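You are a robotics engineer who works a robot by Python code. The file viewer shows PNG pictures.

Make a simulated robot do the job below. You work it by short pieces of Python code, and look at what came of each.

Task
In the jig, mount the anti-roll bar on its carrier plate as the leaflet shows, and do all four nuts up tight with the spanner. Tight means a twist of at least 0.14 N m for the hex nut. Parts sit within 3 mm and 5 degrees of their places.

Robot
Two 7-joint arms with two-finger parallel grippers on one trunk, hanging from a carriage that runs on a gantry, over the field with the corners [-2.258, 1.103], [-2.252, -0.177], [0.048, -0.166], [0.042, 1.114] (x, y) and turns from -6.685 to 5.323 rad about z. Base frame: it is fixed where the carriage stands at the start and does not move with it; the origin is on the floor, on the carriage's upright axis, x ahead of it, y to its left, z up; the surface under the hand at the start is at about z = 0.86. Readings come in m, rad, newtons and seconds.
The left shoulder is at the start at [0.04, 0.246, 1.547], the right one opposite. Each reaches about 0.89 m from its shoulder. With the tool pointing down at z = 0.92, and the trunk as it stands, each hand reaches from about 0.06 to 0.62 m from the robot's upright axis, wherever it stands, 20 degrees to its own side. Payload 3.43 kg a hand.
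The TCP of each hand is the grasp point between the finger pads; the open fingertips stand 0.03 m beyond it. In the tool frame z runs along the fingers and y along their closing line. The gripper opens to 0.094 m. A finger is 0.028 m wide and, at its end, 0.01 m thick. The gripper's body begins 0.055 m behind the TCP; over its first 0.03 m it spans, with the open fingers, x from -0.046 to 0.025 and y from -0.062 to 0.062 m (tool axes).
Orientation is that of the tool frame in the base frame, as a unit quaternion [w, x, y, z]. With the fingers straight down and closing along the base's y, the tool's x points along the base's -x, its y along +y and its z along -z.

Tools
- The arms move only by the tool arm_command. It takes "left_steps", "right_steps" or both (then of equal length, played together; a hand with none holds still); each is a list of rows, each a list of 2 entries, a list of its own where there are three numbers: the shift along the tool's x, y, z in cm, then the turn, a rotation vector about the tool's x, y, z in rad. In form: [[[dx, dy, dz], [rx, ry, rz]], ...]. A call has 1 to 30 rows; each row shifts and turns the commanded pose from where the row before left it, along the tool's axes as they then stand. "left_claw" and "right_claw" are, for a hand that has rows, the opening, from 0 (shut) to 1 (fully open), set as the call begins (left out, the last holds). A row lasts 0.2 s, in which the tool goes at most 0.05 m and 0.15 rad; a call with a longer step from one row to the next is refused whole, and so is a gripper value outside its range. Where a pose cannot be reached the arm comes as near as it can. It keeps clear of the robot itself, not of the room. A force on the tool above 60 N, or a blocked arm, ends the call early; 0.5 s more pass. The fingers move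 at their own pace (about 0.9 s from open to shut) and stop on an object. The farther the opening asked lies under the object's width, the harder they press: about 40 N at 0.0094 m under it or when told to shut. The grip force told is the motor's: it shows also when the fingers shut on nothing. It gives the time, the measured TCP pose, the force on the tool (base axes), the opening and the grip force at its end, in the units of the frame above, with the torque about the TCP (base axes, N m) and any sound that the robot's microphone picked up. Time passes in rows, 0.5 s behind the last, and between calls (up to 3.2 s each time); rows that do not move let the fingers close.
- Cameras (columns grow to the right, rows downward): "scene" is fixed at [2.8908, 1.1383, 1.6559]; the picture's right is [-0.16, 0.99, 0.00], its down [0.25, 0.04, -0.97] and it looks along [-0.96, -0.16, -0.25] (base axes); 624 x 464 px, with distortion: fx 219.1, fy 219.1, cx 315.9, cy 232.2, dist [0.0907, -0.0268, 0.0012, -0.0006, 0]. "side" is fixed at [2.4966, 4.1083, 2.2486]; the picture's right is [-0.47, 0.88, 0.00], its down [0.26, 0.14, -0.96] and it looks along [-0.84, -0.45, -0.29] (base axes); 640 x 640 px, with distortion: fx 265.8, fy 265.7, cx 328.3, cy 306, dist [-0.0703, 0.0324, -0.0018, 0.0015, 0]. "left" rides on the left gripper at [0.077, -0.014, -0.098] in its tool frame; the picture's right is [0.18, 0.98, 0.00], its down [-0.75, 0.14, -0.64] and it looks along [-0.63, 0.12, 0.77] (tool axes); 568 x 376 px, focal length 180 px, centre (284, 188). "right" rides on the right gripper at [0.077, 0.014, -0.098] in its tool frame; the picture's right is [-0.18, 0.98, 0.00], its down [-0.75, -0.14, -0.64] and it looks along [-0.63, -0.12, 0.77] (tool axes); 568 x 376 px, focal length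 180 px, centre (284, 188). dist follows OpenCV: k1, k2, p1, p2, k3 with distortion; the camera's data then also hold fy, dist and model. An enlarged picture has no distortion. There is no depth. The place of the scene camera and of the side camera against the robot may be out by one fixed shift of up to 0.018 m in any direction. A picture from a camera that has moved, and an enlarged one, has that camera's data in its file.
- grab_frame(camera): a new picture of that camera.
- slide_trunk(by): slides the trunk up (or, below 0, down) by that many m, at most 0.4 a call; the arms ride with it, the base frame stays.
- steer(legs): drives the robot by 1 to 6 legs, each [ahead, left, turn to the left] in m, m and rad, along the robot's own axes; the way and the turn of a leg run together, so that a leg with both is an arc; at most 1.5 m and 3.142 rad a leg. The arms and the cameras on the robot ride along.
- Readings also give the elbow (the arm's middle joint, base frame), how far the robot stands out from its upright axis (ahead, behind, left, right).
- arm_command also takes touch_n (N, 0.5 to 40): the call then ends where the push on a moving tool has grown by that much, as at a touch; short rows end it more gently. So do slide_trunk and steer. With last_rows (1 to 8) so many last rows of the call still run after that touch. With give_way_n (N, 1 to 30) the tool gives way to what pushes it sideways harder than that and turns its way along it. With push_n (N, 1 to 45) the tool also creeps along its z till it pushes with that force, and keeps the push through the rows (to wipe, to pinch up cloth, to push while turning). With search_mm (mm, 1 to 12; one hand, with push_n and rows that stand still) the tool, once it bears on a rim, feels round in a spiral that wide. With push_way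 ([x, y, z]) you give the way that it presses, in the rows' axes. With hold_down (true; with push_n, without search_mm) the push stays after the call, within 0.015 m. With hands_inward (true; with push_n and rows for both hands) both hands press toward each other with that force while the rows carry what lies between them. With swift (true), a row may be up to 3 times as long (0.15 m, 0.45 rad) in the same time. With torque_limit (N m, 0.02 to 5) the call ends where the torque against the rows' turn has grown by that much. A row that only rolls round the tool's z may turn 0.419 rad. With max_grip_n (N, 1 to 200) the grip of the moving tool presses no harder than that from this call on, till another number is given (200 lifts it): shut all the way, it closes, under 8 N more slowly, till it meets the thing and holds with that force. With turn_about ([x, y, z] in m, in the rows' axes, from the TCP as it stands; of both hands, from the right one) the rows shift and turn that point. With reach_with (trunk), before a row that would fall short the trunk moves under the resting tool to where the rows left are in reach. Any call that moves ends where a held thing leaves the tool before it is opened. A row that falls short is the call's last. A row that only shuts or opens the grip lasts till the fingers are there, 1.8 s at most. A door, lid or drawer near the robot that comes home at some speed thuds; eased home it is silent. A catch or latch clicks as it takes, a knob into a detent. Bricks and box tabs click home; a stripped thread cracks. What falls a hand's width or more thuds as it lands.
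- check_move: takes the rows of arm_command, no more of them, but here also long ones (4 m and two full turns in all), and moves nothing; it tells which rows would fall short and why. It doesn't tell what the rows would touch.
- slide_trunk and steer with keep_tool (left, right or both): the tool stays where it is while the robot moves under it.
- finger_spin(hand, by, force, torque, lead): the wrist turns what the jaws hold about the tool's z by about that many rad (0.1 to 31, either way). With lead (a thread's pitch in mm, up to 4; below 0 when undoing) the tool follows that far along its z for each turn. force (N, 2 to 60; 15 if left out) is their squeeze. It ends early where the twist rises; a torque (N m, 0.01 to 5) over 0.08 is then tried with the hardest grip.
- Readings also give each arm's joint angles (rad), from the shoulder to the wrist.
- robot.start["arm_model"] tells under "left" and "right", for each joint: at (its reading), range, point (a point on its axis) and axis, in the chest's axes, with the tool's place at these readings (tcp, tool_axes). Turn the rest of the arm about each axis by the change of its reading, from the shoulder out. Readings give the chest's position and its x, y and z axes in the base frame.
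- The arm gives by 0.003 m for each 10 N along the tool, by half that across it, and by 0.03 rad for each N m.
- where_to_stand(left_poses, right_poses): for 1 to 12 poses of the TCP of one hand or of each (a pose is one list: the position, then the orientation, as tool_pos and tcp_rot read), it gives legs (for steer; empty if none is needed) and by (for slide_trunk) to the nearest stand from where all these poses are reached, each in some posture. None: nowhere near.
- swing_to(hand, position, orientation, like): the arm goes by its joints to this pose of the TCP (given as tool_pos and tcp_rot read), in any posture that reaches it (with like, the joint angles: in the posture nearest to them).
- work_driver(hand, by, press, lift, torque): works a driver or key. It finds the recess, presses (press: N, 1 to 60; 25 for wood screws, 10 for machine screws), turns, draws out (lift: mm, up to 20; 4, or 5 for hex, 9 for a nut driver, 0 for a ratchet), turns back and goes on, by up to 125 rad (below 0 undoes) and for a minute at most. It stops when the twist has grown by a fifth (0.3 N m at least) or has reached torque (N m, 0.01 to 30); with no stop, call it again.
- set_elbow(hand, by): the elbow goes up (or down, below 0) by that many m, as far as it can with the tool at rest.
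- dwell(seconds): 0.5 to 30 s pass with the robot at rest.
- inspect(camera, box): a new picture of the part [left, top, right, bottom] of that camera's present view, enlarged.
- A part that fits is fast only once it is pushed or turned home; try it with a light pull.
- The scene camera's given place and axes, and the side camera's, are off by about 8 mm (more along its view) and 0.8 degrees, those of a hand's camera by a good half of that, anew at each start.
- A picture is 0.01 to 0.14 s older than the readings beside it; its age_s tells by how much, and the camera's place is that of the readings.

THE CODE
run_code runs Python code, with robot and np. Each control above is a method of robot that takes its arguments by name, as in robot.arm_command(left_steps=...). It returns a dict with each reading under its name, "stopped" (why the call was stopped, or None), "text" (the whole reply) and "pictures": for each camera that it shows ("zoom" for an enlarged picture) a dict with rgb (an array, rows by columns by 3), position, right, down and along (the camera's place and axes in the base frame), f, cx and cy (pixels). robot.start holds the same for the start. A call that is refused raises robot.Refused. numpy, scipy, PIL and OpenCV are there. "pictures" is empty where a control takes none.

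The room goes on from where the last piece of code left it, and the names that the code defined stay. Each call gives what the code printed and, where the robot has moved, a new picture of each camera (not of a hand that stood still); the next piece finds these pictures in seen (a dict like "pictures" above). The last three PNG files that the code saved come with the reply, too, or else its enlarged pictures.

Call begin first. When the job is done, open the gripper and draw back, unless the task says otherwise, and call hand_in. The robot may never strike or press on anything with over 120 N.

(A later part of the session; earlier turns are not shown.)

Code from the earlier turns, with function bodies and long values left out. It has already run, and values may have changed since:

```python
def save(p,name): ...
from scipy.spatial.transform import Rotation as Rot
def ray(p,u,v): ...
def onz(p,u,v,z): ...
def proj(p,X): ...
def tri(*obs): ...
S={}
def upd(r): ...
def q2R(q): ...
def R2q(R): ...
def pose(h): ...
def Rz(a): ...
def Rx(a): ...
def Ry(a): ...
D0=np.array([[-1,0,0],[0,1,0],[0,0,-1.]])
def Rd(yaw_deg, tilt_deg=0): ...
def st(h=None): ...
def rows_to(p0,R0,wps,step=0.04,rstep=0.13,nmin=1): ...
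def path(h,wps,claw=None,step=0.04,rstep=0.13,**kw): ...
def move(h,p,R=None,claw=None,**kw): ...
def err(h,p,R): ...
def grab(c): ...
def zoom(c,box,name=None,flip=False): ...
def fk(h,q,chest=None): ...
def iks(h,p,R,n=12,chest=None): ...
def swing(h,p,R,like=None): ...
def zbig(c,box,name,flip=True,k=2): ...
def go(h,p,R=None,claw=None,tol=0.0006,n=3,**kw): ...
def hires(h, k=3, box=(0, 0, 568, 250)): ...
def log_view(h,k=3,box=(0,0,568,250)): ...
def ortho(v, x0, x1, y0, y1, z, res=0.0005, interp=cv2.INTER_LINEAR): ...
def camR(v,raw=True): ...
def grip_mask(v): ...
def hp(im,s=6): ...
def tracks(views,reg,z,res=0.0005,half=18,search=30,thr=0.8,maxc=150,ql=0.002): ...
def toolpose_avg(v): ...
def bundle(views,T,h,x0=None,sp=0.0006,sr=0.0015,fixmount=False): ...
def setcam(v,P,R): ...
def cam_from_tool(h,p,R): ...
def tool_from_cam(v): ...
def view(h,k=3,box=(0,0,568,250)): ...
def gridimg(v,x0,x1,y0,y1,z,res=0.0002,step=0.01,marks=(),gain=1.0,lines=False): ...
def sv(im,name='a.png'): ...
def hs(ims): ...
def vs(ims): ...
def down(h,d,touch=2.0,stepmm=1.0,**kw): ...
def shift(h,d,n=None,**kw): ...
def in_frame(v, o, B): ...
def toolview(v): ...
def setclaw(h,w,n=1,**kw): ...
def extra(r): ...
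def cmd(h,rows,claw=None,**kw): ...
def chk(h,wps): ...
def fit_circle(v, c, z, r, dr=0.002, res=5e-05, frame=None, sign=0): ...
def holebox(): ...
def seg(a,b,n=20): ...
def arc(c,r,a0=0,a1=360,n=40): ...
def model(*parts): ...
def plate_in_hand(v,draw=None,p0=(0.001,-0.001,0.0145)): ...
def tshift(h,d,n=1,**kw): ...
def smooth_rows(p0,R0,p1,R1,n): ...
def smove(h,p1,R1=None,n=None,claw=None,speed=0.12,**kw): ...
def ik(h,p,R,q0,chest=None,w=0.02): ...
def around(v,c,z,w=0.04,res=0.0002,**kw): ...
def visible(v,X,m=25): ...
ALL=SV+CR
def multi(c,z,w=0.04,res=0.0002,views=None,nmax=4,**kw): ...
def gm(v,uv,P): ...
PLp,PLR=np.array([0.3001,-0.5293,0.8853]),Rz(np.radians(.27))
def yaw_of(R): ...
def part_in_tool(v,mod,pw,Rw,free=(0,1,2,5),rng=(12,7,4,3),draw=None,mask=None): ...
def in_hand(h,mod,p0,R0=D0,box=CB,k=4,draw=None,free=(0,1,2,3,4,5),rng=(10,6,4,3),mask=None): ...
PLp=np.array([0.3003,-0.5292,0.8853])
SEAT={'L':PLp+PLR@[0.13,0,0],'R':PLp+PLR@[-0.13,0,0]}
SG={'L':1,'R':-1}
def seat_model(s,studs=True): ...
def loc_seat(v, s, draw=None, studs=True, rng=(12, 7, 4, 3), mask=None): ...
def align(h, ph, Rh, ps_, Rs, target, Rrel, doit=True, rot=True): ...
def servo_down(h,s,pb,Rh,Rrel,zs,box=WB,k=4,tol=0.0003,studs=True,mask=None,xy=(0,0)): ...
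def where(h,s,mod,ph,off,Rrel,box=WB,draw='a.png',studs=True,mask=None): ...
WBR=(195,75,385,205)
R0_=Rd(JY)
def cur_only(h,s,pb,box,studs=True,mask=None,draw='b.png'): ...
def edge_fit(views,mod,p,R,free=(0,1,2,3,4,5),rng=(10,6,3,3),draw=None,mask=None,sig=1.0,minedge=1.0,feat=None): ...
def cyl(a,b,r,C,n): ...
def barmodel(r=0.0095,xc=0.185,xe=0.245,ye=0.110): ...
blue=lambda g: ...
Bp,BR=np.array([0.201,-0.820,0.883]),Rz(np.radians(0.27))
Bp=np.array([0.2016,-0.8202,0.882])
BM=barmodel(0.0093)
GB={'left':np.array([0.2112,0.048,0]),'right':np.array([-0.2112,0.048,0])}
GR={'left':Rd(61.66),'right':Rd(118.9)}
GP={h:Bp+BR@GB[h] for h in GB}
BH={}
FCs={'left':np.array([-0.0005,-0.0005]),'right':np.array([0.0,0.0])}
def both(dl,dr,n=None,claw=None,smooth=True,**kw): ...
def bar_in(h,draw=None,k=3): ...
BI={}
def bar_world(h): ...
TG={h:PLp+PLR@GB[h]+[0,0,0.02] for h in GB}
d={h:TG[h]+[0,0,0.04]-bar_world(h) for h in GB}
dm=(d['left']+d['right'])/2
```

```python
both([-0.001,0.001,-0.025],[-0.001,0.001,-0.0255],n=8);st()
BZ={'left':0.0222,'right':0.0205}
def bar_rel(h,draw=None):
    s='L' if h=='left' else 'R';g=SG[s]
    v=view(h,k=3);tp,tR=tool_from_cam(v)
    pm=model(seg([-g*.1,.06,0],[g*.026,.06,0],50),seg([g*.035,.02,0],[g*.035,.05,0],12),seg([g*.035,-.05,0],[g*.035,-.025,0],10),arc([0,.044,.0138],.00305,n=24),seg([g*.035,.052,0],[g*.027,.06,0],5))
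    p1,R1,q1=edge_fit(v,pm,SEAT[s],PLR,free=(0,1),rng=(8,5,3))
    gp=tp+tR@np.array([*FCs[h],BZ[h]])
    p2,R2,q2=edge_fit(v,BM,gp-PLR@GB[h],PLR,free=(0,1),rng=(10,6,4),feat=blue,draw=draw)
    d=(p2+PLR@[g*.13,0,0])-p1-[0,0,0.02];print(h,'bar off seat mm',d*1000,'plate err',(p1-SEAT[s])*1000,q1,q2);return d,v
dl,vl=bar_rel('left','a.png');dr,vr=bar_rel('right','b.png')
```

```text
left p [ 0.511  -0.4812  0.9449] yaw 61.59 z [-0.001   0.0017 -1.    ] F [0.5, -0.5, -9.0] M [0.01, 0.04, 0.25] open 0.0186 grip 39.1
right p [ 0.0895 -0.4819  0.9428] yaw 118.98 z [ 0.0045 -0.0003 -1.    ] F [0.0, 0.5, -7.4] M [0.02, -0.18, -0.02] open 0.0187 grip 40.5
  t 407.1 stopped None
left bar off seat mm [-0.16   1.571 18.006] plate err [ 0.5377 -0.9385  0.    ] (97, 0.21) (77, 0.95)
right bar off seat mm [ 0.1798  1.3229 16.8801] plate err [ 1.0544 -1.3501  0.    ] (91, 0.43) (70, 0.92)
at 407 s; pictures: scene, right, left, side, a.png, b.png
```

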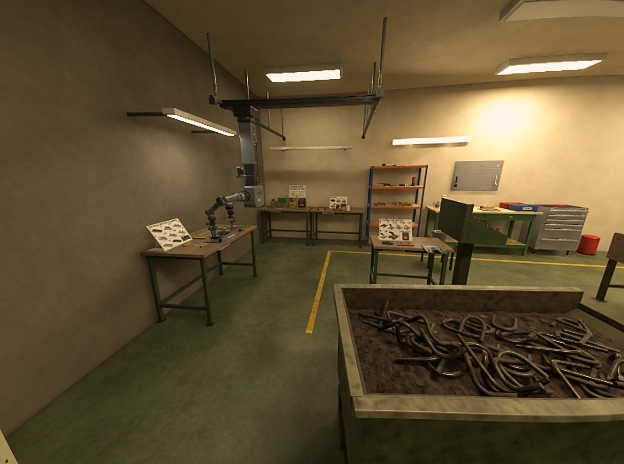

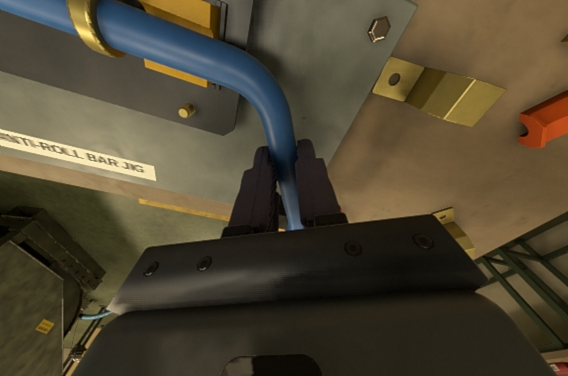

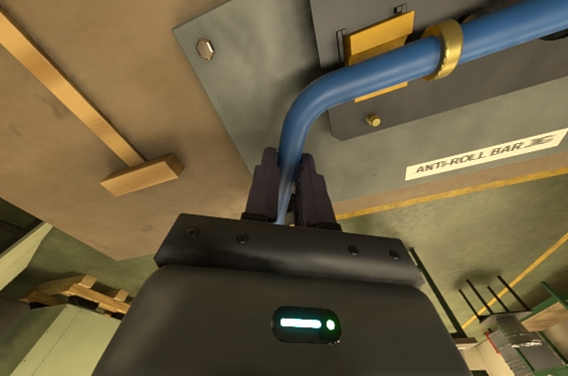

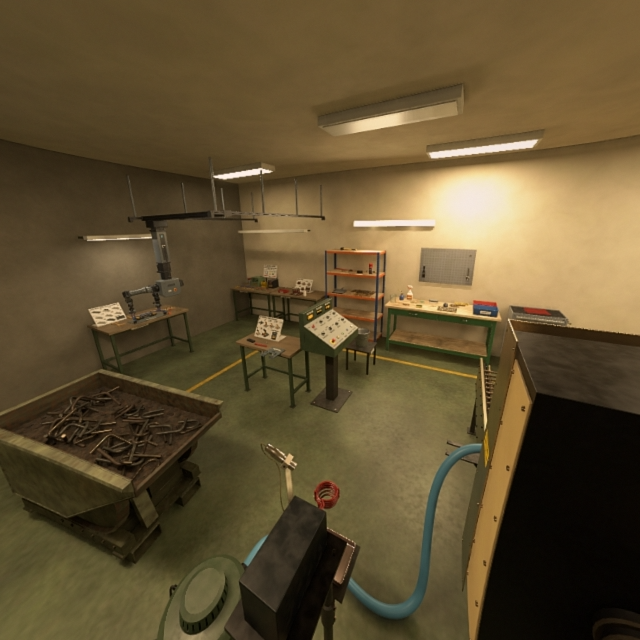

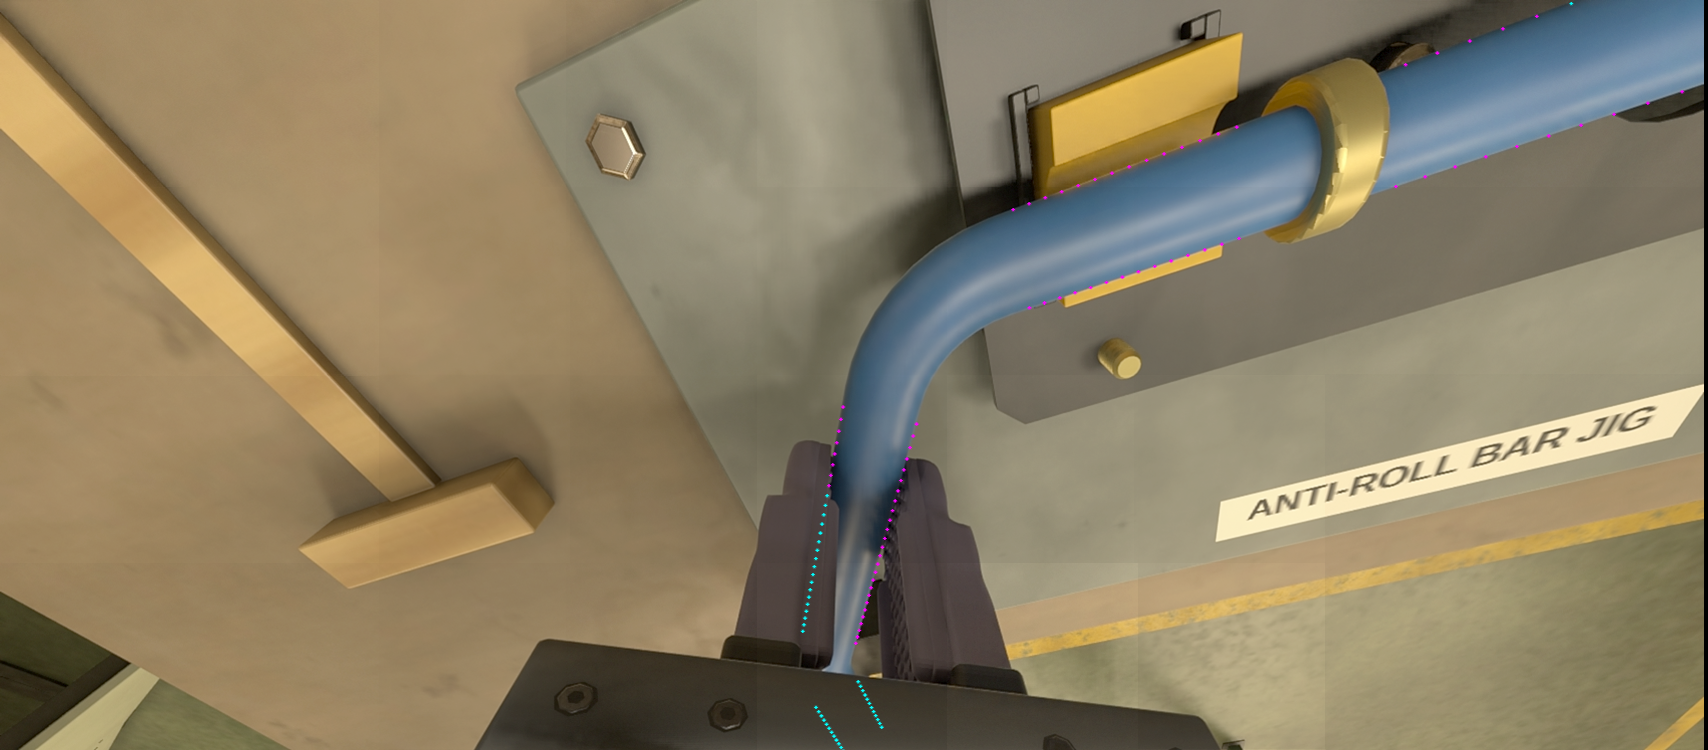

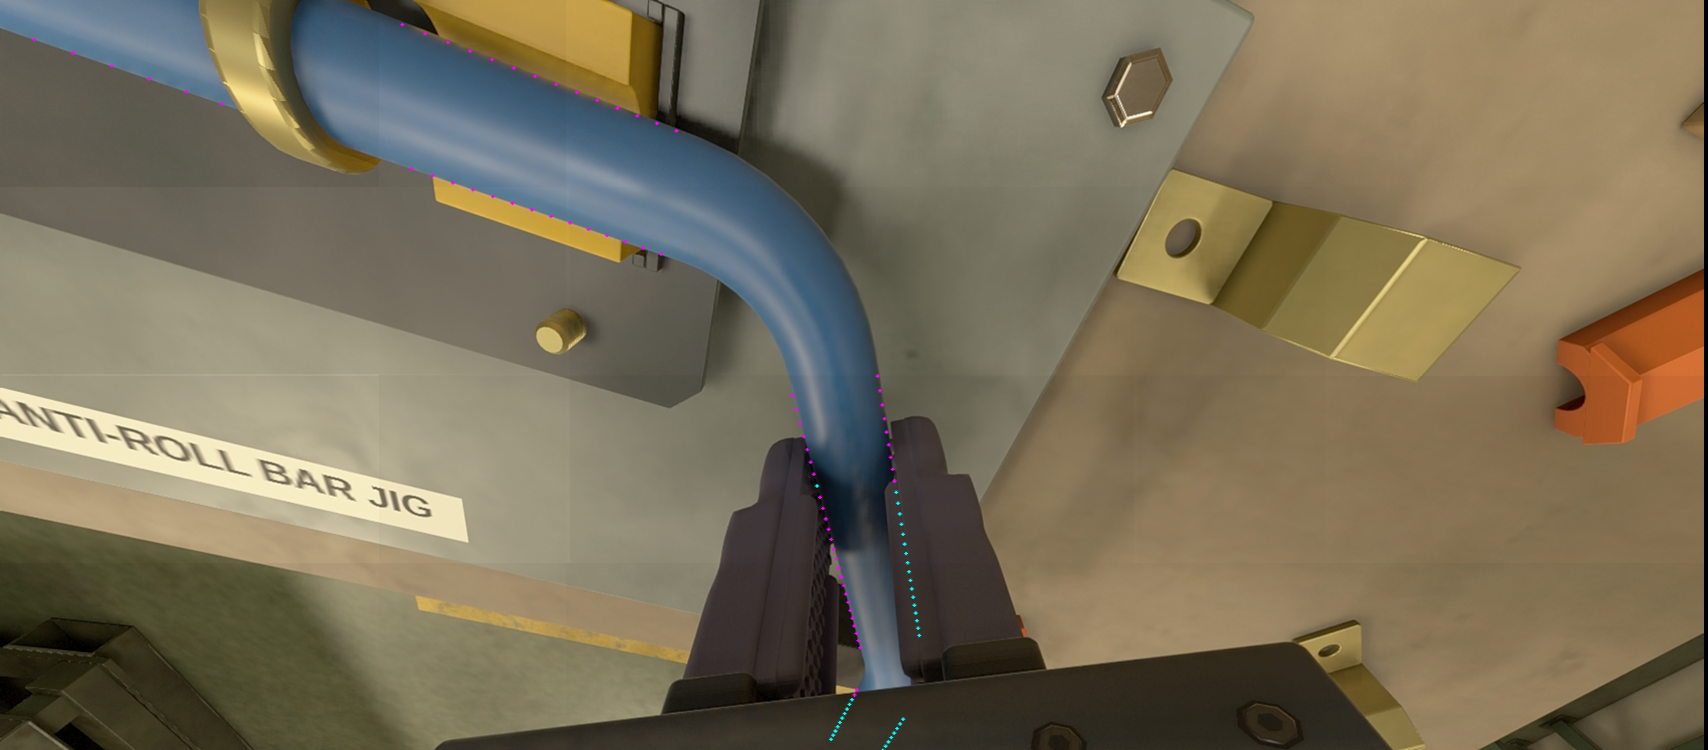

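```python
both([0,-0.0013,-0.010],[0,-0.0013,-0.009],n=6);st()
dl,vl=bar_rel('left');dr,vr=bar_rel('right')
xm=(dl[0]+dr[0])/2
both([-xm,-dl[1]*.7,-0.004],[-xm,-dr[1]*.7,-0.004],n=4);upd(robot.dwell(seconds=.5));st()
for i in range(6):
    fl,fr=S['left_ft_force'][2],S['right_ft_force'][2]
    if fl>-2 and fr>-2: break
    both([0,0,-0.002*(fl<-2)],[0,0,-0.002*(fr<-2)],n=3);upd(robot.dwell(seconds=.5));st()
dl,vl=bar_rel('left','a.png');dr,vr=bar_rel('right','b.png')
```

```text
left p [ 0.5097 -0.481   0.9367] yaw 61.34 z [-0.0038  0.0024 -1.    ] F [-0.7, -1.3, -8.5] M [-0.05, 0.11, 0.17] open 0.0186 grip 39.8
right p [ 0.087  -0.483   0.9333] yaw 118.66 z [-0.002  -0.0034 -1.    ] F [1.2, -0.1, -8.0] M [0.02, -0.17, 0.01] open 0.0187 grip 39.3
  t 408.7 stopped None
left bar off seat mm [-0.7978 -0.3766  8.942 ] plate err [0.6571 0.1135 0.    ] (99, 0.24) (77, 0.92)
right bar off seat mm [-0.7682  0.3852  8.0683] plate err [-0.071  -1.5546  0.    ] (91, 0.42) (71, 1.32)
left p [ 0.5107 -0.4825  0.9336] yaw 61.34 z [-0.0038  0.0024 -1.    ] F [-1.8, -0.1, -9.1] M [0.01, -0.07, 0.21] open 0.0186 grip 39.9
right p [ 0.0898 -0.4829  0.929 ] yaw 118.66 z [ 0.0007 -0.0027 -1.    ] F [1.6, 0.4, -7.5] M [-0.02, -0.19, -0.03] open 0.0187 grip 40.0
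  t 410.3 stopped None
left p [ 0.5118 -0.4818  0.9299] yaw 61.69 z [-0.0031  0.0051 -1.    ] F [-2.4, -1.1, -9.8] M [0.0, -0.12, 0.37] open 0.0186 grip 39.6
right p [ 0.089  -0.4845  0.9293] yaw 119.07 z [-0.001  -0.0017 -1.    ] F [1.9, 0.6, -7.8] M [0.04, -0.17, 0.11] open 0.0187 grip 40.5
  t 411.6 stopped None
left p [ 0.5116 -0.4826  0.9291] yaw 61.59 z [-0.0079  0.0093 -0.9999] F [-4.2, -1.1, -7.3] M [0.16, -0.03, 0.38] open 0.0186 grip 39.7
right p [ 0.0895 -0.484   0.9264] yaw 119.07 z [-0.0034  0.002  -1.    ] F [3.6, 0.7, -5.1] M [0.2, -0.01, 0.09] open 0.0187 grip 39.8
  t 412.9 stopped None
left p [ 0.5116 -0.4827  0.929 ] yaw 61.59 z [-0.0079  0.0093 -0.9999] F [-2.4, 0.6, 1.4] M [0.23, 0.06, 0.36] open 0.0186 grip 39.4
right p [ 0.0895 -0.484   0.9263] yaw 118.92 z [-0.0034  0.002  -1.    ] F [0.6, -0.2, 2.4] M [0.16, 0.04, 0.07] open 0.0187 grip 39.5
  t 414.2 stopped None
left bar off seat mm [0.3105 0.0278 0.9248] plate err [ 0.9133 -1.3772  0.    ] (98, 0.22) (78, 0.66)
right bar off seat mm [ 0.4673 -0.2994  0.4285] plate err [ 0.3741 -1.1898  0.    ] (92, 0.41) (70, 0.89)
at 414 s; pictures: scene, right, left, side, a.png, b.png
```

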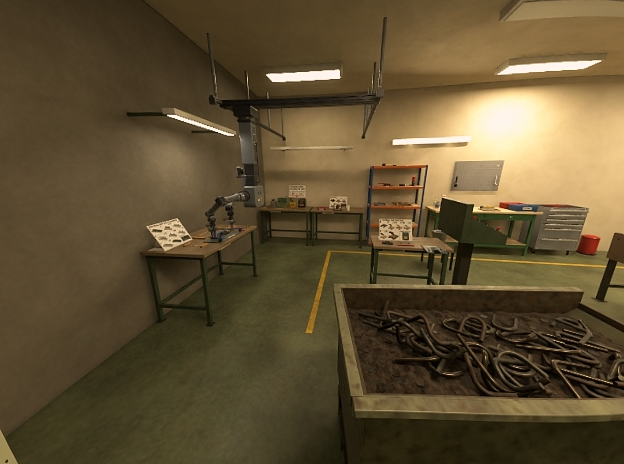

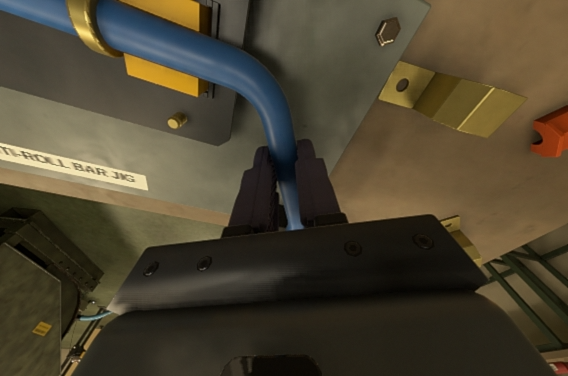

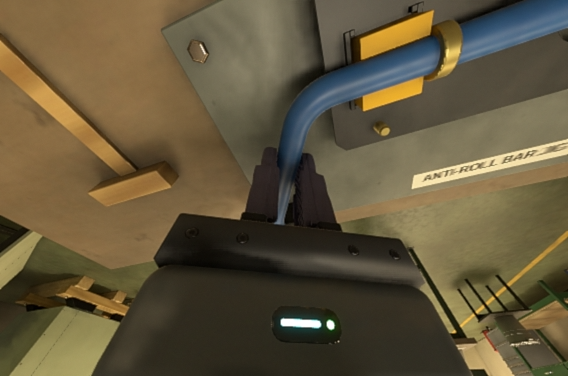

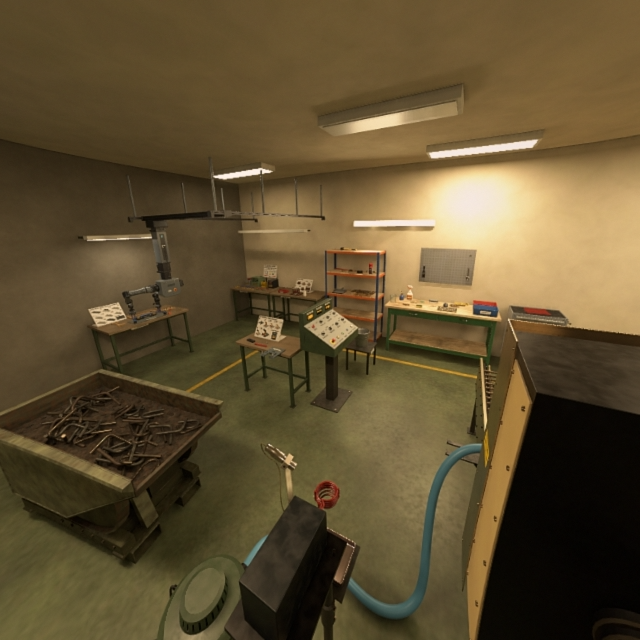

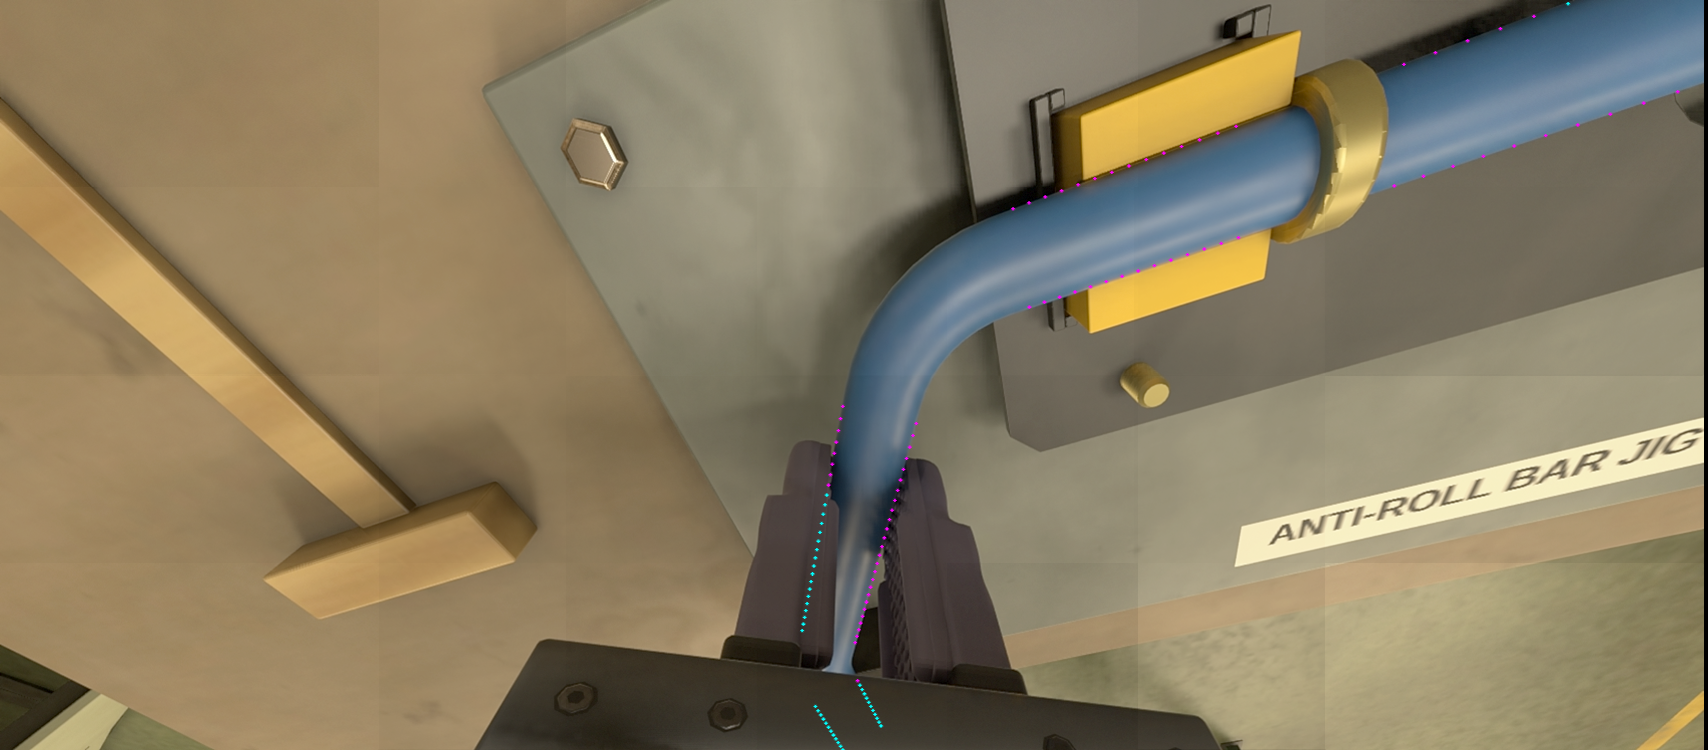

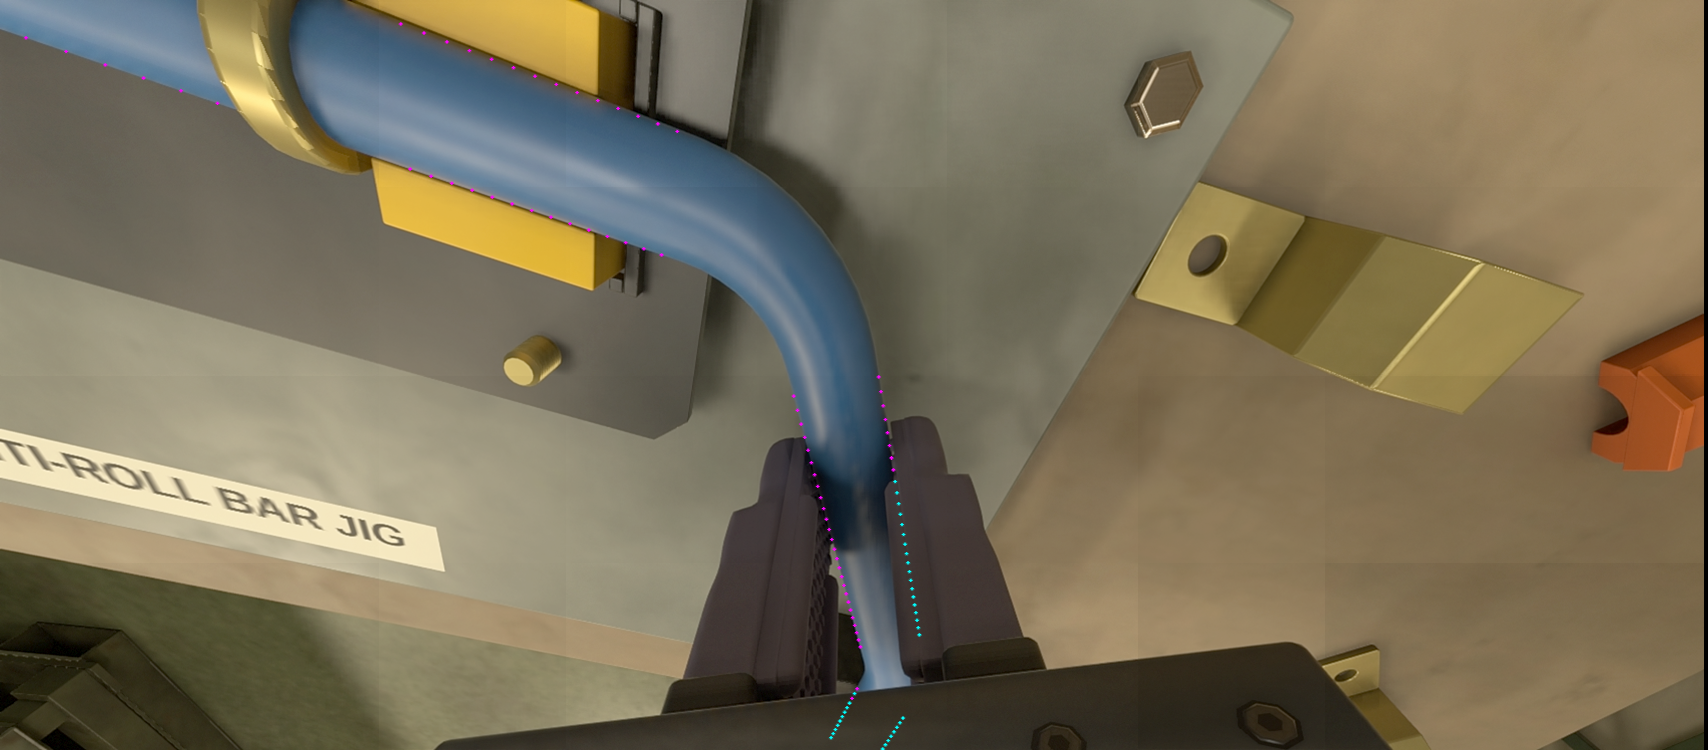

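```python
both([0,0,0],[0,0,0],n=3,claw=0.4);st()
both([0,0,0.08],[0,0,0.08],n=6,claw=0.4)
path('left',[([0.46,-0.50,1.01],Rd(-200)),([0.40,-0.53,1.0],Rd(-110))],claw=1.0)
path('right',[([0.05,-0.50,1.01],Rd(20)),([0.16,-0.53,1.0],Rd(-70))],claw=1.0)
upd(robot.dwell(seconds=.5))
vl=view('left');vr=view('right')
p,R,q=edge_fit([vl,vr],BM,PLp+[0,0,.02],PLR,rng=(10,6,4),feat=blue,mask=gm,draw='a.png');print((p-PLp)*1000,np.degrees(Rot.from_matrix(R).as_rotvec()),q)
sv(hs([gridimg(vl,0.38,0.48,-0.59,-0.47,0.9053,0.00015),gridimg(vr,0.12,0.22,-0.59,-0.47,0.9053,0.00015)]),'b.png')
zoom('scene',[180,215,250,255],'c.png');
```

```text
left p [ 0.5112 -0.4829  0.9294] yaw 61.59 z [-0.0068  0.0076 -0.9999] F [-0.4, 0.0, 0.5] M [-0.02, -0.05, -0.01] open 0.0376 grip 0.1
right p [ 0.0902 -0.4838  0.9278] yaw 118.92 z [-0.0034  0.002  -1.    ] F [0.6, 0.3, 0.0] M [-0.02, 0.02, 0.02] open 0.0377 grip 0.0
  t 416.8 stopped None
[ 0.6996 -1.1121 19.0423] [ 0.3146 -0.0398  0.5458] (319, 0.9)
at 431 s; pictures: scene, right, left, side, a.png, b.png, c.png
```

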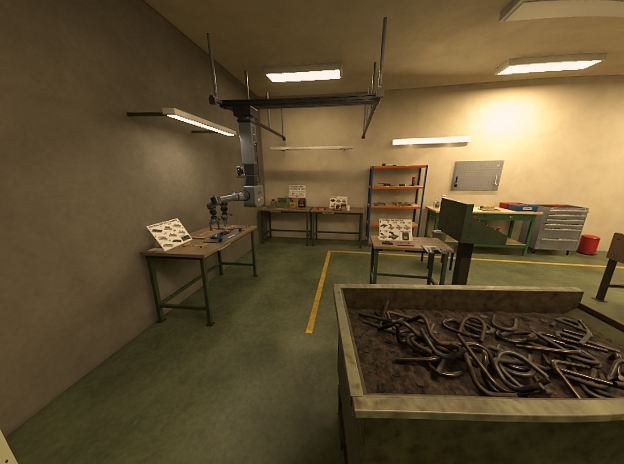

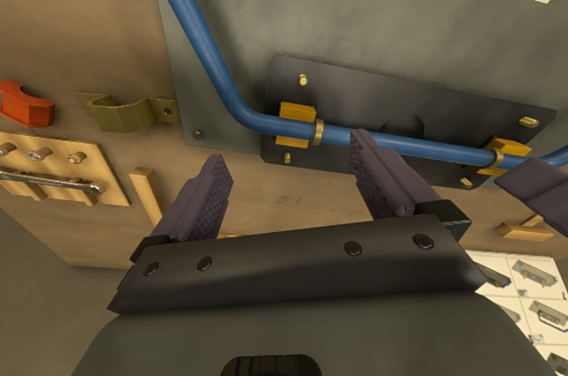

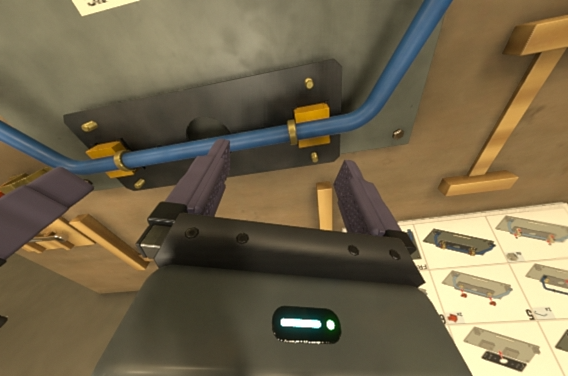

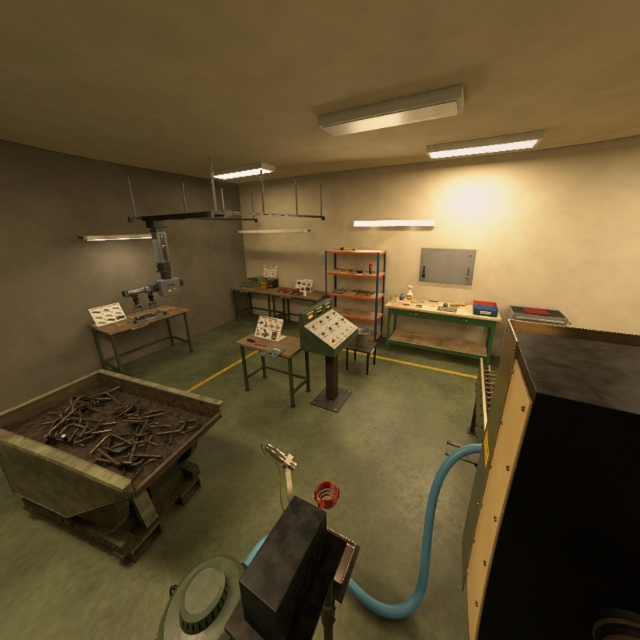

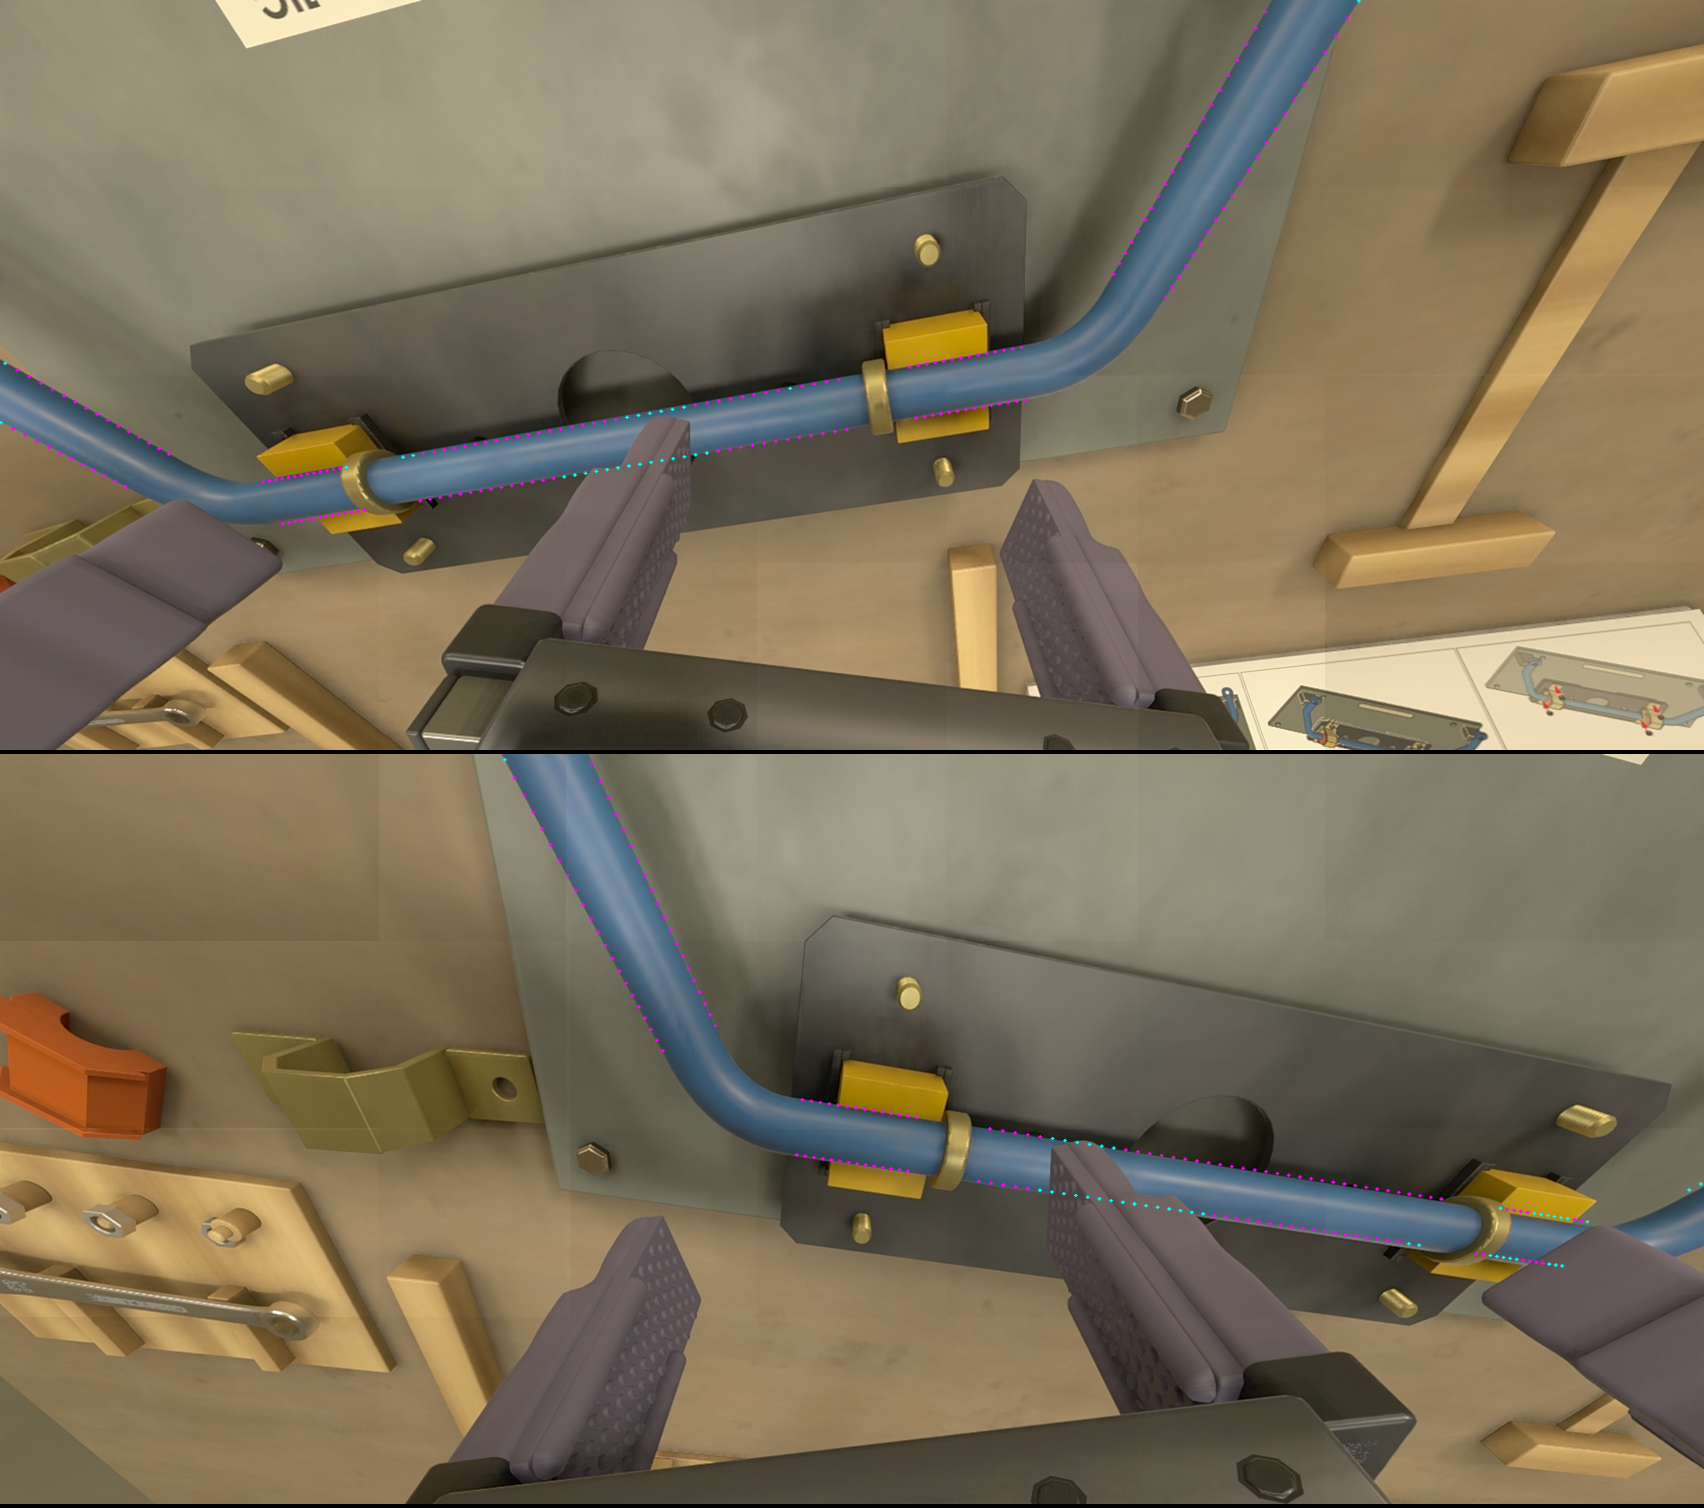

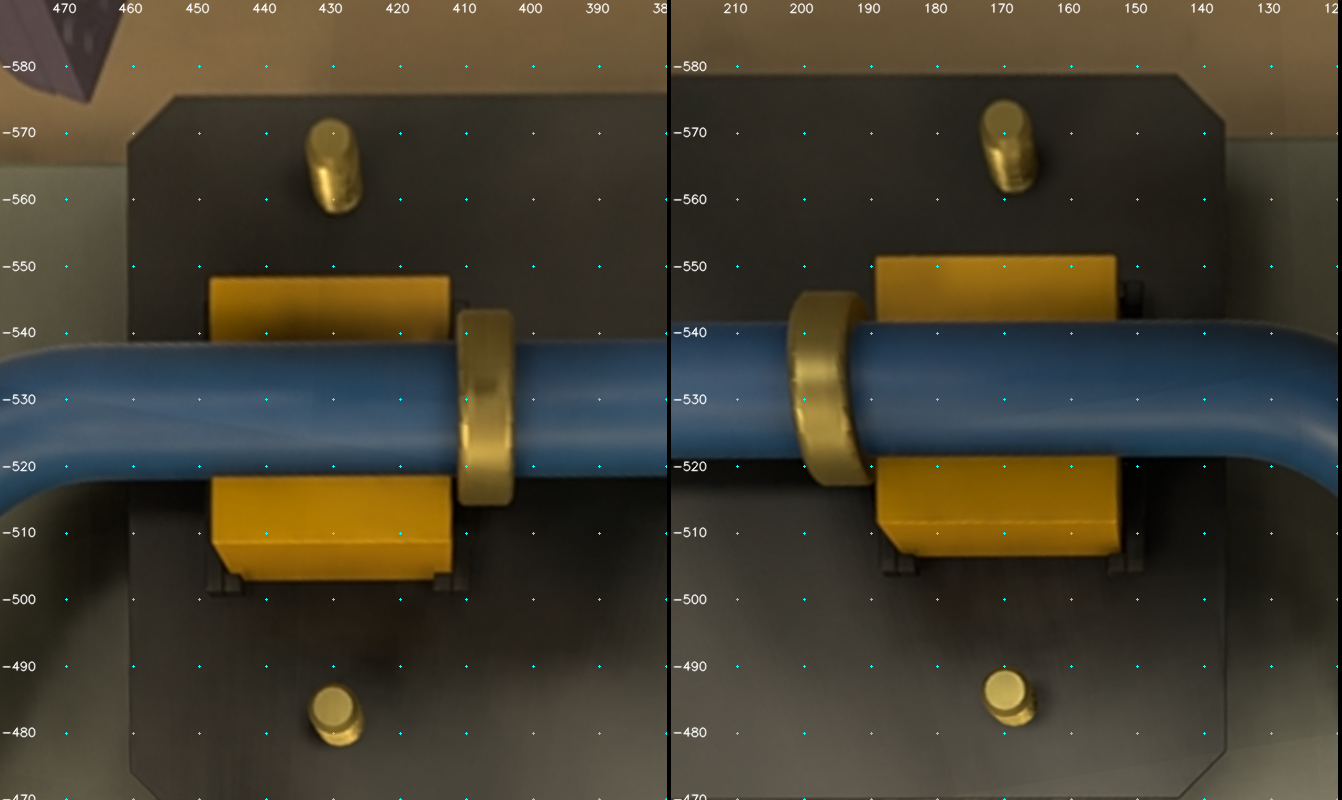

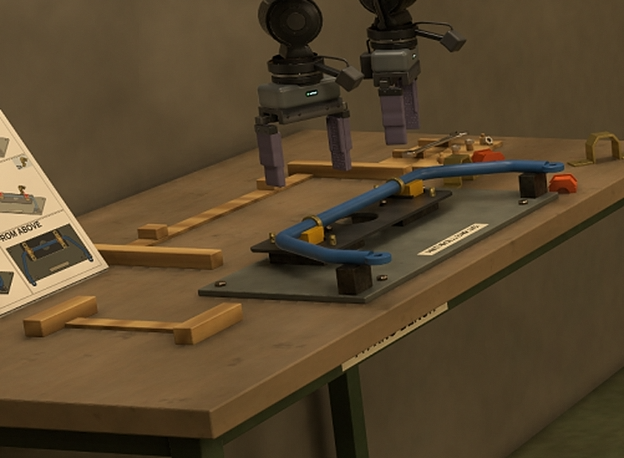

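```python
def facev(v,c,yaw,xf,w=0.03,h0=-0.005,h1=0.03,res=0.0001,**kw):
    # look at the plane x=xf of a part's frame; picture axes: part y, and minus part z
    R=Rz(np.radians(yaw));B=np.stack([R[:,1],-R[:,2],R[:,0]],1)
    return gridimg(in_frame(v,np.array(c),B),-w,w,-h1,-h0,xf,res,step=0.005,**kw)
cA=[-0.0125,-0.3745,0.8505];cBr=[-0.1505,-0.573,0.8505]
def redbase(C):
    parts=[]
    for s in(1,-1):
        if s*C[1]>0.02: parts.append(seg([-.018,s*.02,0],[.018,s*.02,0],16))
        if s*C[0]>0.018: parts+=[seg([s*.018,t*.0105,0],[s*.018,t*.0195,0],6) for t in(1,-1)]
    return model(*parts)
redf=lambda g:(g[...,0]-g[...,1])*1.5
pA,RA,q=edge_fit([ALL[i] for i in(10,2,9,7)],redbase,cA,Rz(np.radians(24)),free=(0,1,5),rng=(8,5,3),feat=redf);print(pA,yaw_of(RA),q)
pB,RB,q=edge_fit([ALL[i] for i in(7,9,8,4,3,2)]+[vr],redbase,cBr,Rz(np.radians(57)),free=(0,1,5),rng=(8,5,3),feat=redf);print(pB,yaw_of(RB),q)
sv(vs([hs([facev(ALL[9],pA,yaw_of(RA),-0.018,gain=1.5),facev(ALL[7],pA,yaw_of(RA),-0.018,gain=1.5)]),hs([facev(ALL[2],pB,yaw_of(RB),0.018,gain=1.2),facev(vr,pB,yaw_of(RB),0.018,gain=1.2)]),
 hs([gridimg(in_frame(ALL[7],pB,RB),-.03,.03,-.03,.03,0.02,0.0001,step=0.005),gridimg(in_frame(ALL[10],pA,RA),-.03,.03,-.03,.03,0.02,0.0001,step=0.005)])]))
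```

```text
[-0.0111 -0.375   0.8505] 23.17775498657725 (72, 0.43)
[-0.1513 -0.5733  0.8505] 56.17642623945088 (136, 0.47)
at 431 s; pictures: a.png
```

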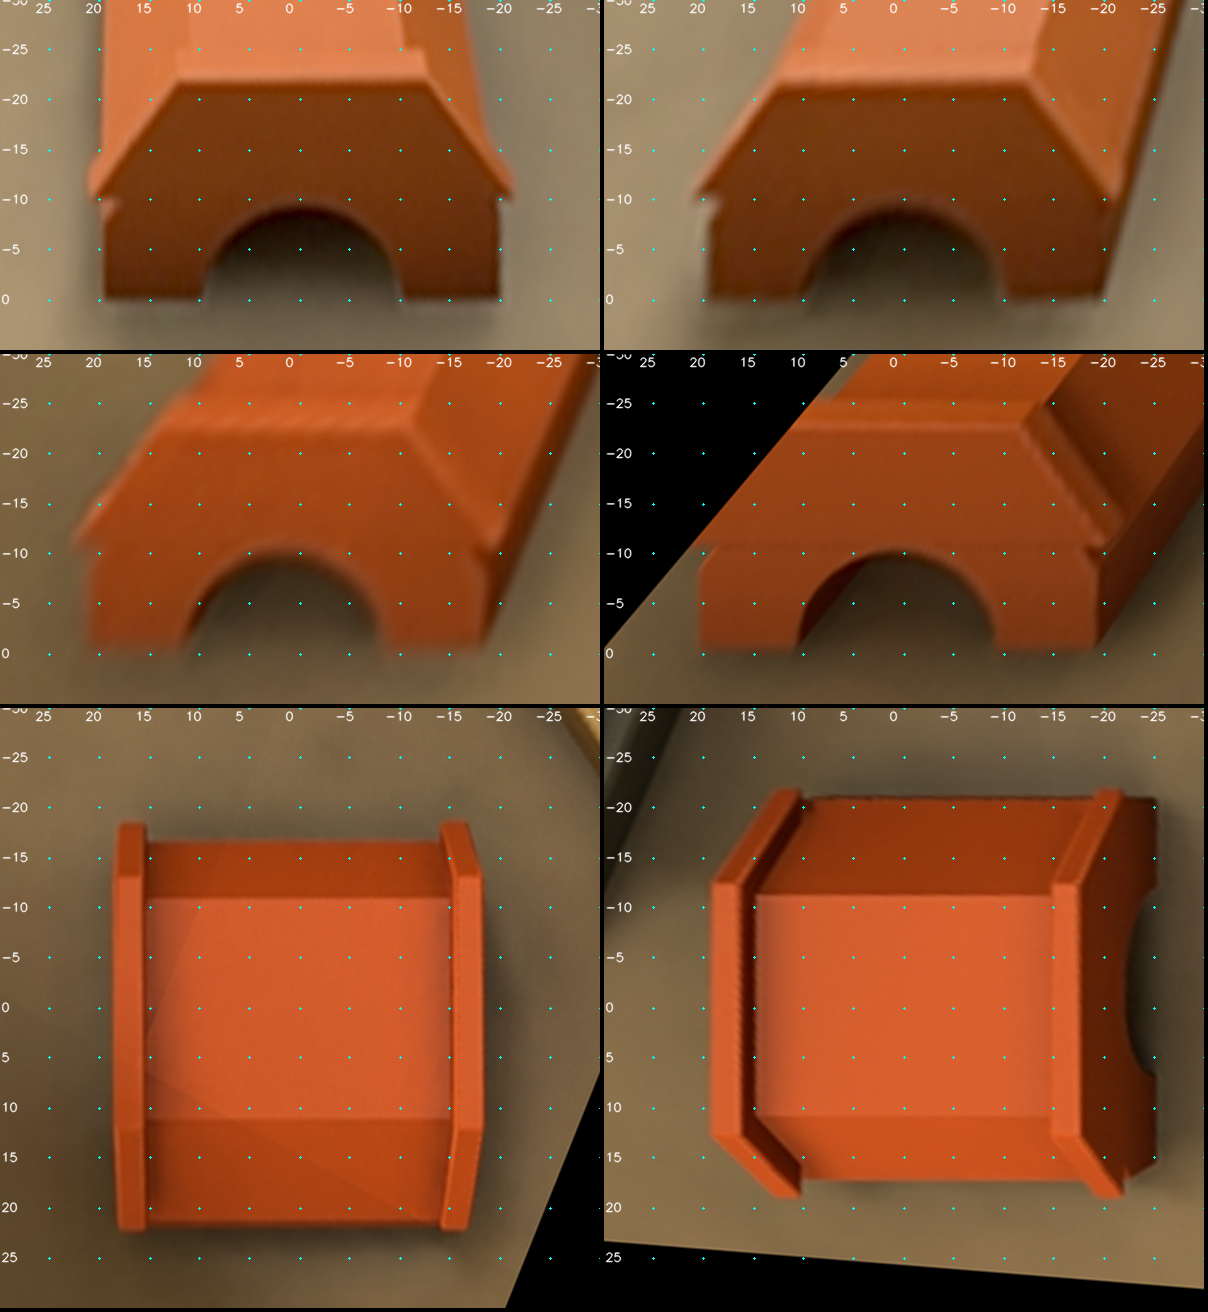

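```python
def arc_yz(x,r,a0,a1,n):
    t=np.radians(a0+(a1-a0)*(np.arange(n)+.5)/n)
    return np.stack([x+0*t,r*np.cos(t),r*np.sin(t)],1),np.stack([0*t,-np.sin(t),np.cos(t)],1)
RM=model(*[seg([-.018,t*.0105,0],[-.018,t*.0195,0],8) for t in(1,-1)],arc_yz(-.018,.01,25,155,16),seg([.018,-.012,.022],[.018,.012,.022],14),
   *[seg([-.012,t*.011,.02],[.013,t*.011,.02],10) for t in(1,-1)],*[seg([-.018,t*.02,.001],[-.018,t*.02,.008],5) for t in(1,-1)],seg([-.018,-.012,.022],[-.018,.012,.022],10))
yA=yaw_of(RA);yB=yaw_of(RB)
print(chk('right',[([0.0,-0.42,1.0],Rd(yA)),([*pA[:2],0.96],Rd(yA)),([*pA[:2],0.88],Rd(yA)),([*pA[:2],0.99],Rd(yA)),([*SEAT['R'][:2],0.99],R0_),([*SEAT['R'][:2],0.93],R0_)]))
```

```text
every row is in reach
at 431 s; pictures: scene, side
```

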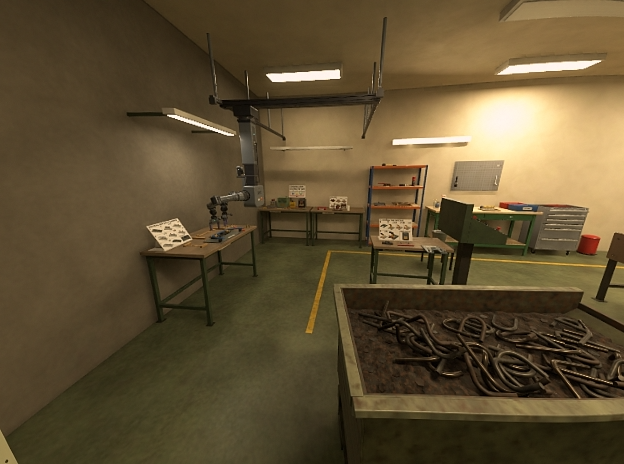

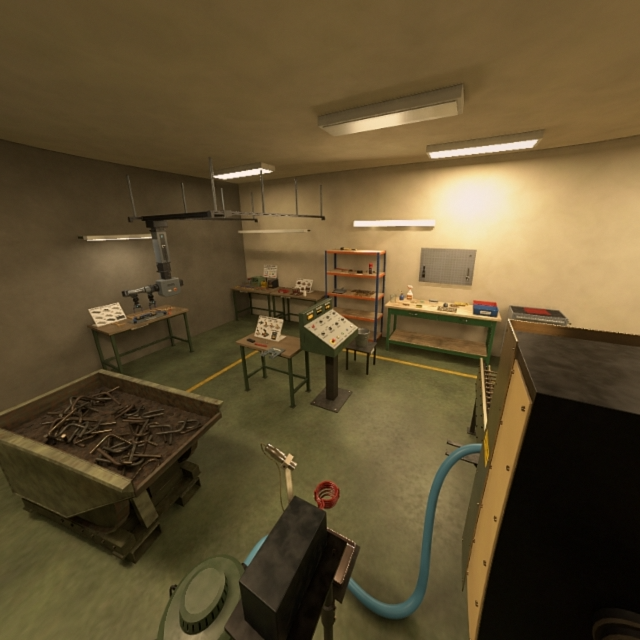

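```python
def rel_fit(h,mod,pw,Rw,box,k=4,free=(0,1,2,5),rng=(10,6,4,3),draw=None,**kw):
    v=view(h,k=k,box=box);p,R,q=edge_fit(v,mod,pw,Rw,free=free,rng=rng,draw=draw,**kw)
    tp,tR=tool_from_cam(v);pt=tR.T@(p-tp);Rt=tR.T@R
    print(' world',p,'yaw %.2f'%yaw_of(R),'| in tool mm',pt*1000,'rot',np.degrees(Rot.from_matrix(Rt@D0).as_rotvec()),q)
    return p,R,pt,Rt,v
def centre_on(h,mod,pw,Rw,box,zt,tol=(0.0005,0.0008),n=4,xy=(0,0),**kw):
    for i in range(n):
        p,R,pt,Rt,v=rel_fit(h,mod,pw,Rw,box,draw='a.png',**kw)
        d=np.array([pt[0]-FCs[h][0]-xy[0],pt[1]-FCs[h][1]-xy[1],pt[2]-zt])
        if abs(d[0])<tol[0] and abs(d[1])<tol[1] and abs(d[2])<0.0008: break
        if i==n-1: print('not centred');break
        if d[2]>0.003: tshift(h,d,n=int(np.ceil(d[2]/0.002)),touch_n=4)
        else: tshift(h,d*[1,1,1 if abs(d[2])>0.0005 else 0])
    return pt,Rt,v
move('left',[0.45,-0.55,1.03],Rd(-150))
path('right',[([0.0,-0.42,1.0],Rd(yA)),([*pA[:2],0.96],Rd(yA))],claw=0.6)
go('right',[*pA[:2],0.915],Rd(yA),n=1);st('right')
pt,Rt,v=centre_on('right',RM,pA,RA,WBR,0.0325);st('right')
```

```text
right p [-0.0116 -0.3741  0.9151] yaw 23.43 z [ 0.0024 -0.0016 -1.    ] F [0.7, 0.7, 0.6] M [0.02, 0.0, 0.0] open 0.0566 grip 0.0
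  t 437.6 stopped None
 world [-0.0121 -0.3752  0.8527] yaw 23.14 | in tool mm [ 1.9865 -0.1026 62.4523] rot [-0.1141  0.1112  0.2896] (84, 0.47)
 world [-0.0111 -0.3754  0.8499] yaw 23.06 | in tool mm [ 2.1539 -1.2575 38.3401] rot [-0.1942  0.0966  0.3754] (73, 0.36)
 world [-0.0117 -0.375   0.8505] yaw 23.05 | in tool mm [ 0.3088  0.4215 32.0047] rot [-0.2037  0.0879  0.3654] (71, 0.37)
right p [-0.0113 -0.3756  0.8819] yaw 23.43 z [ 0.0028 -0.0035 -1.    ] F [0.5, 0.1, -0.4] M [0.0, 0.0, -0.01] open 0.0566 grip 0.0
  t 441.9 stopped None
at 442 s; pictures: scene, right, left, side, a.png
```

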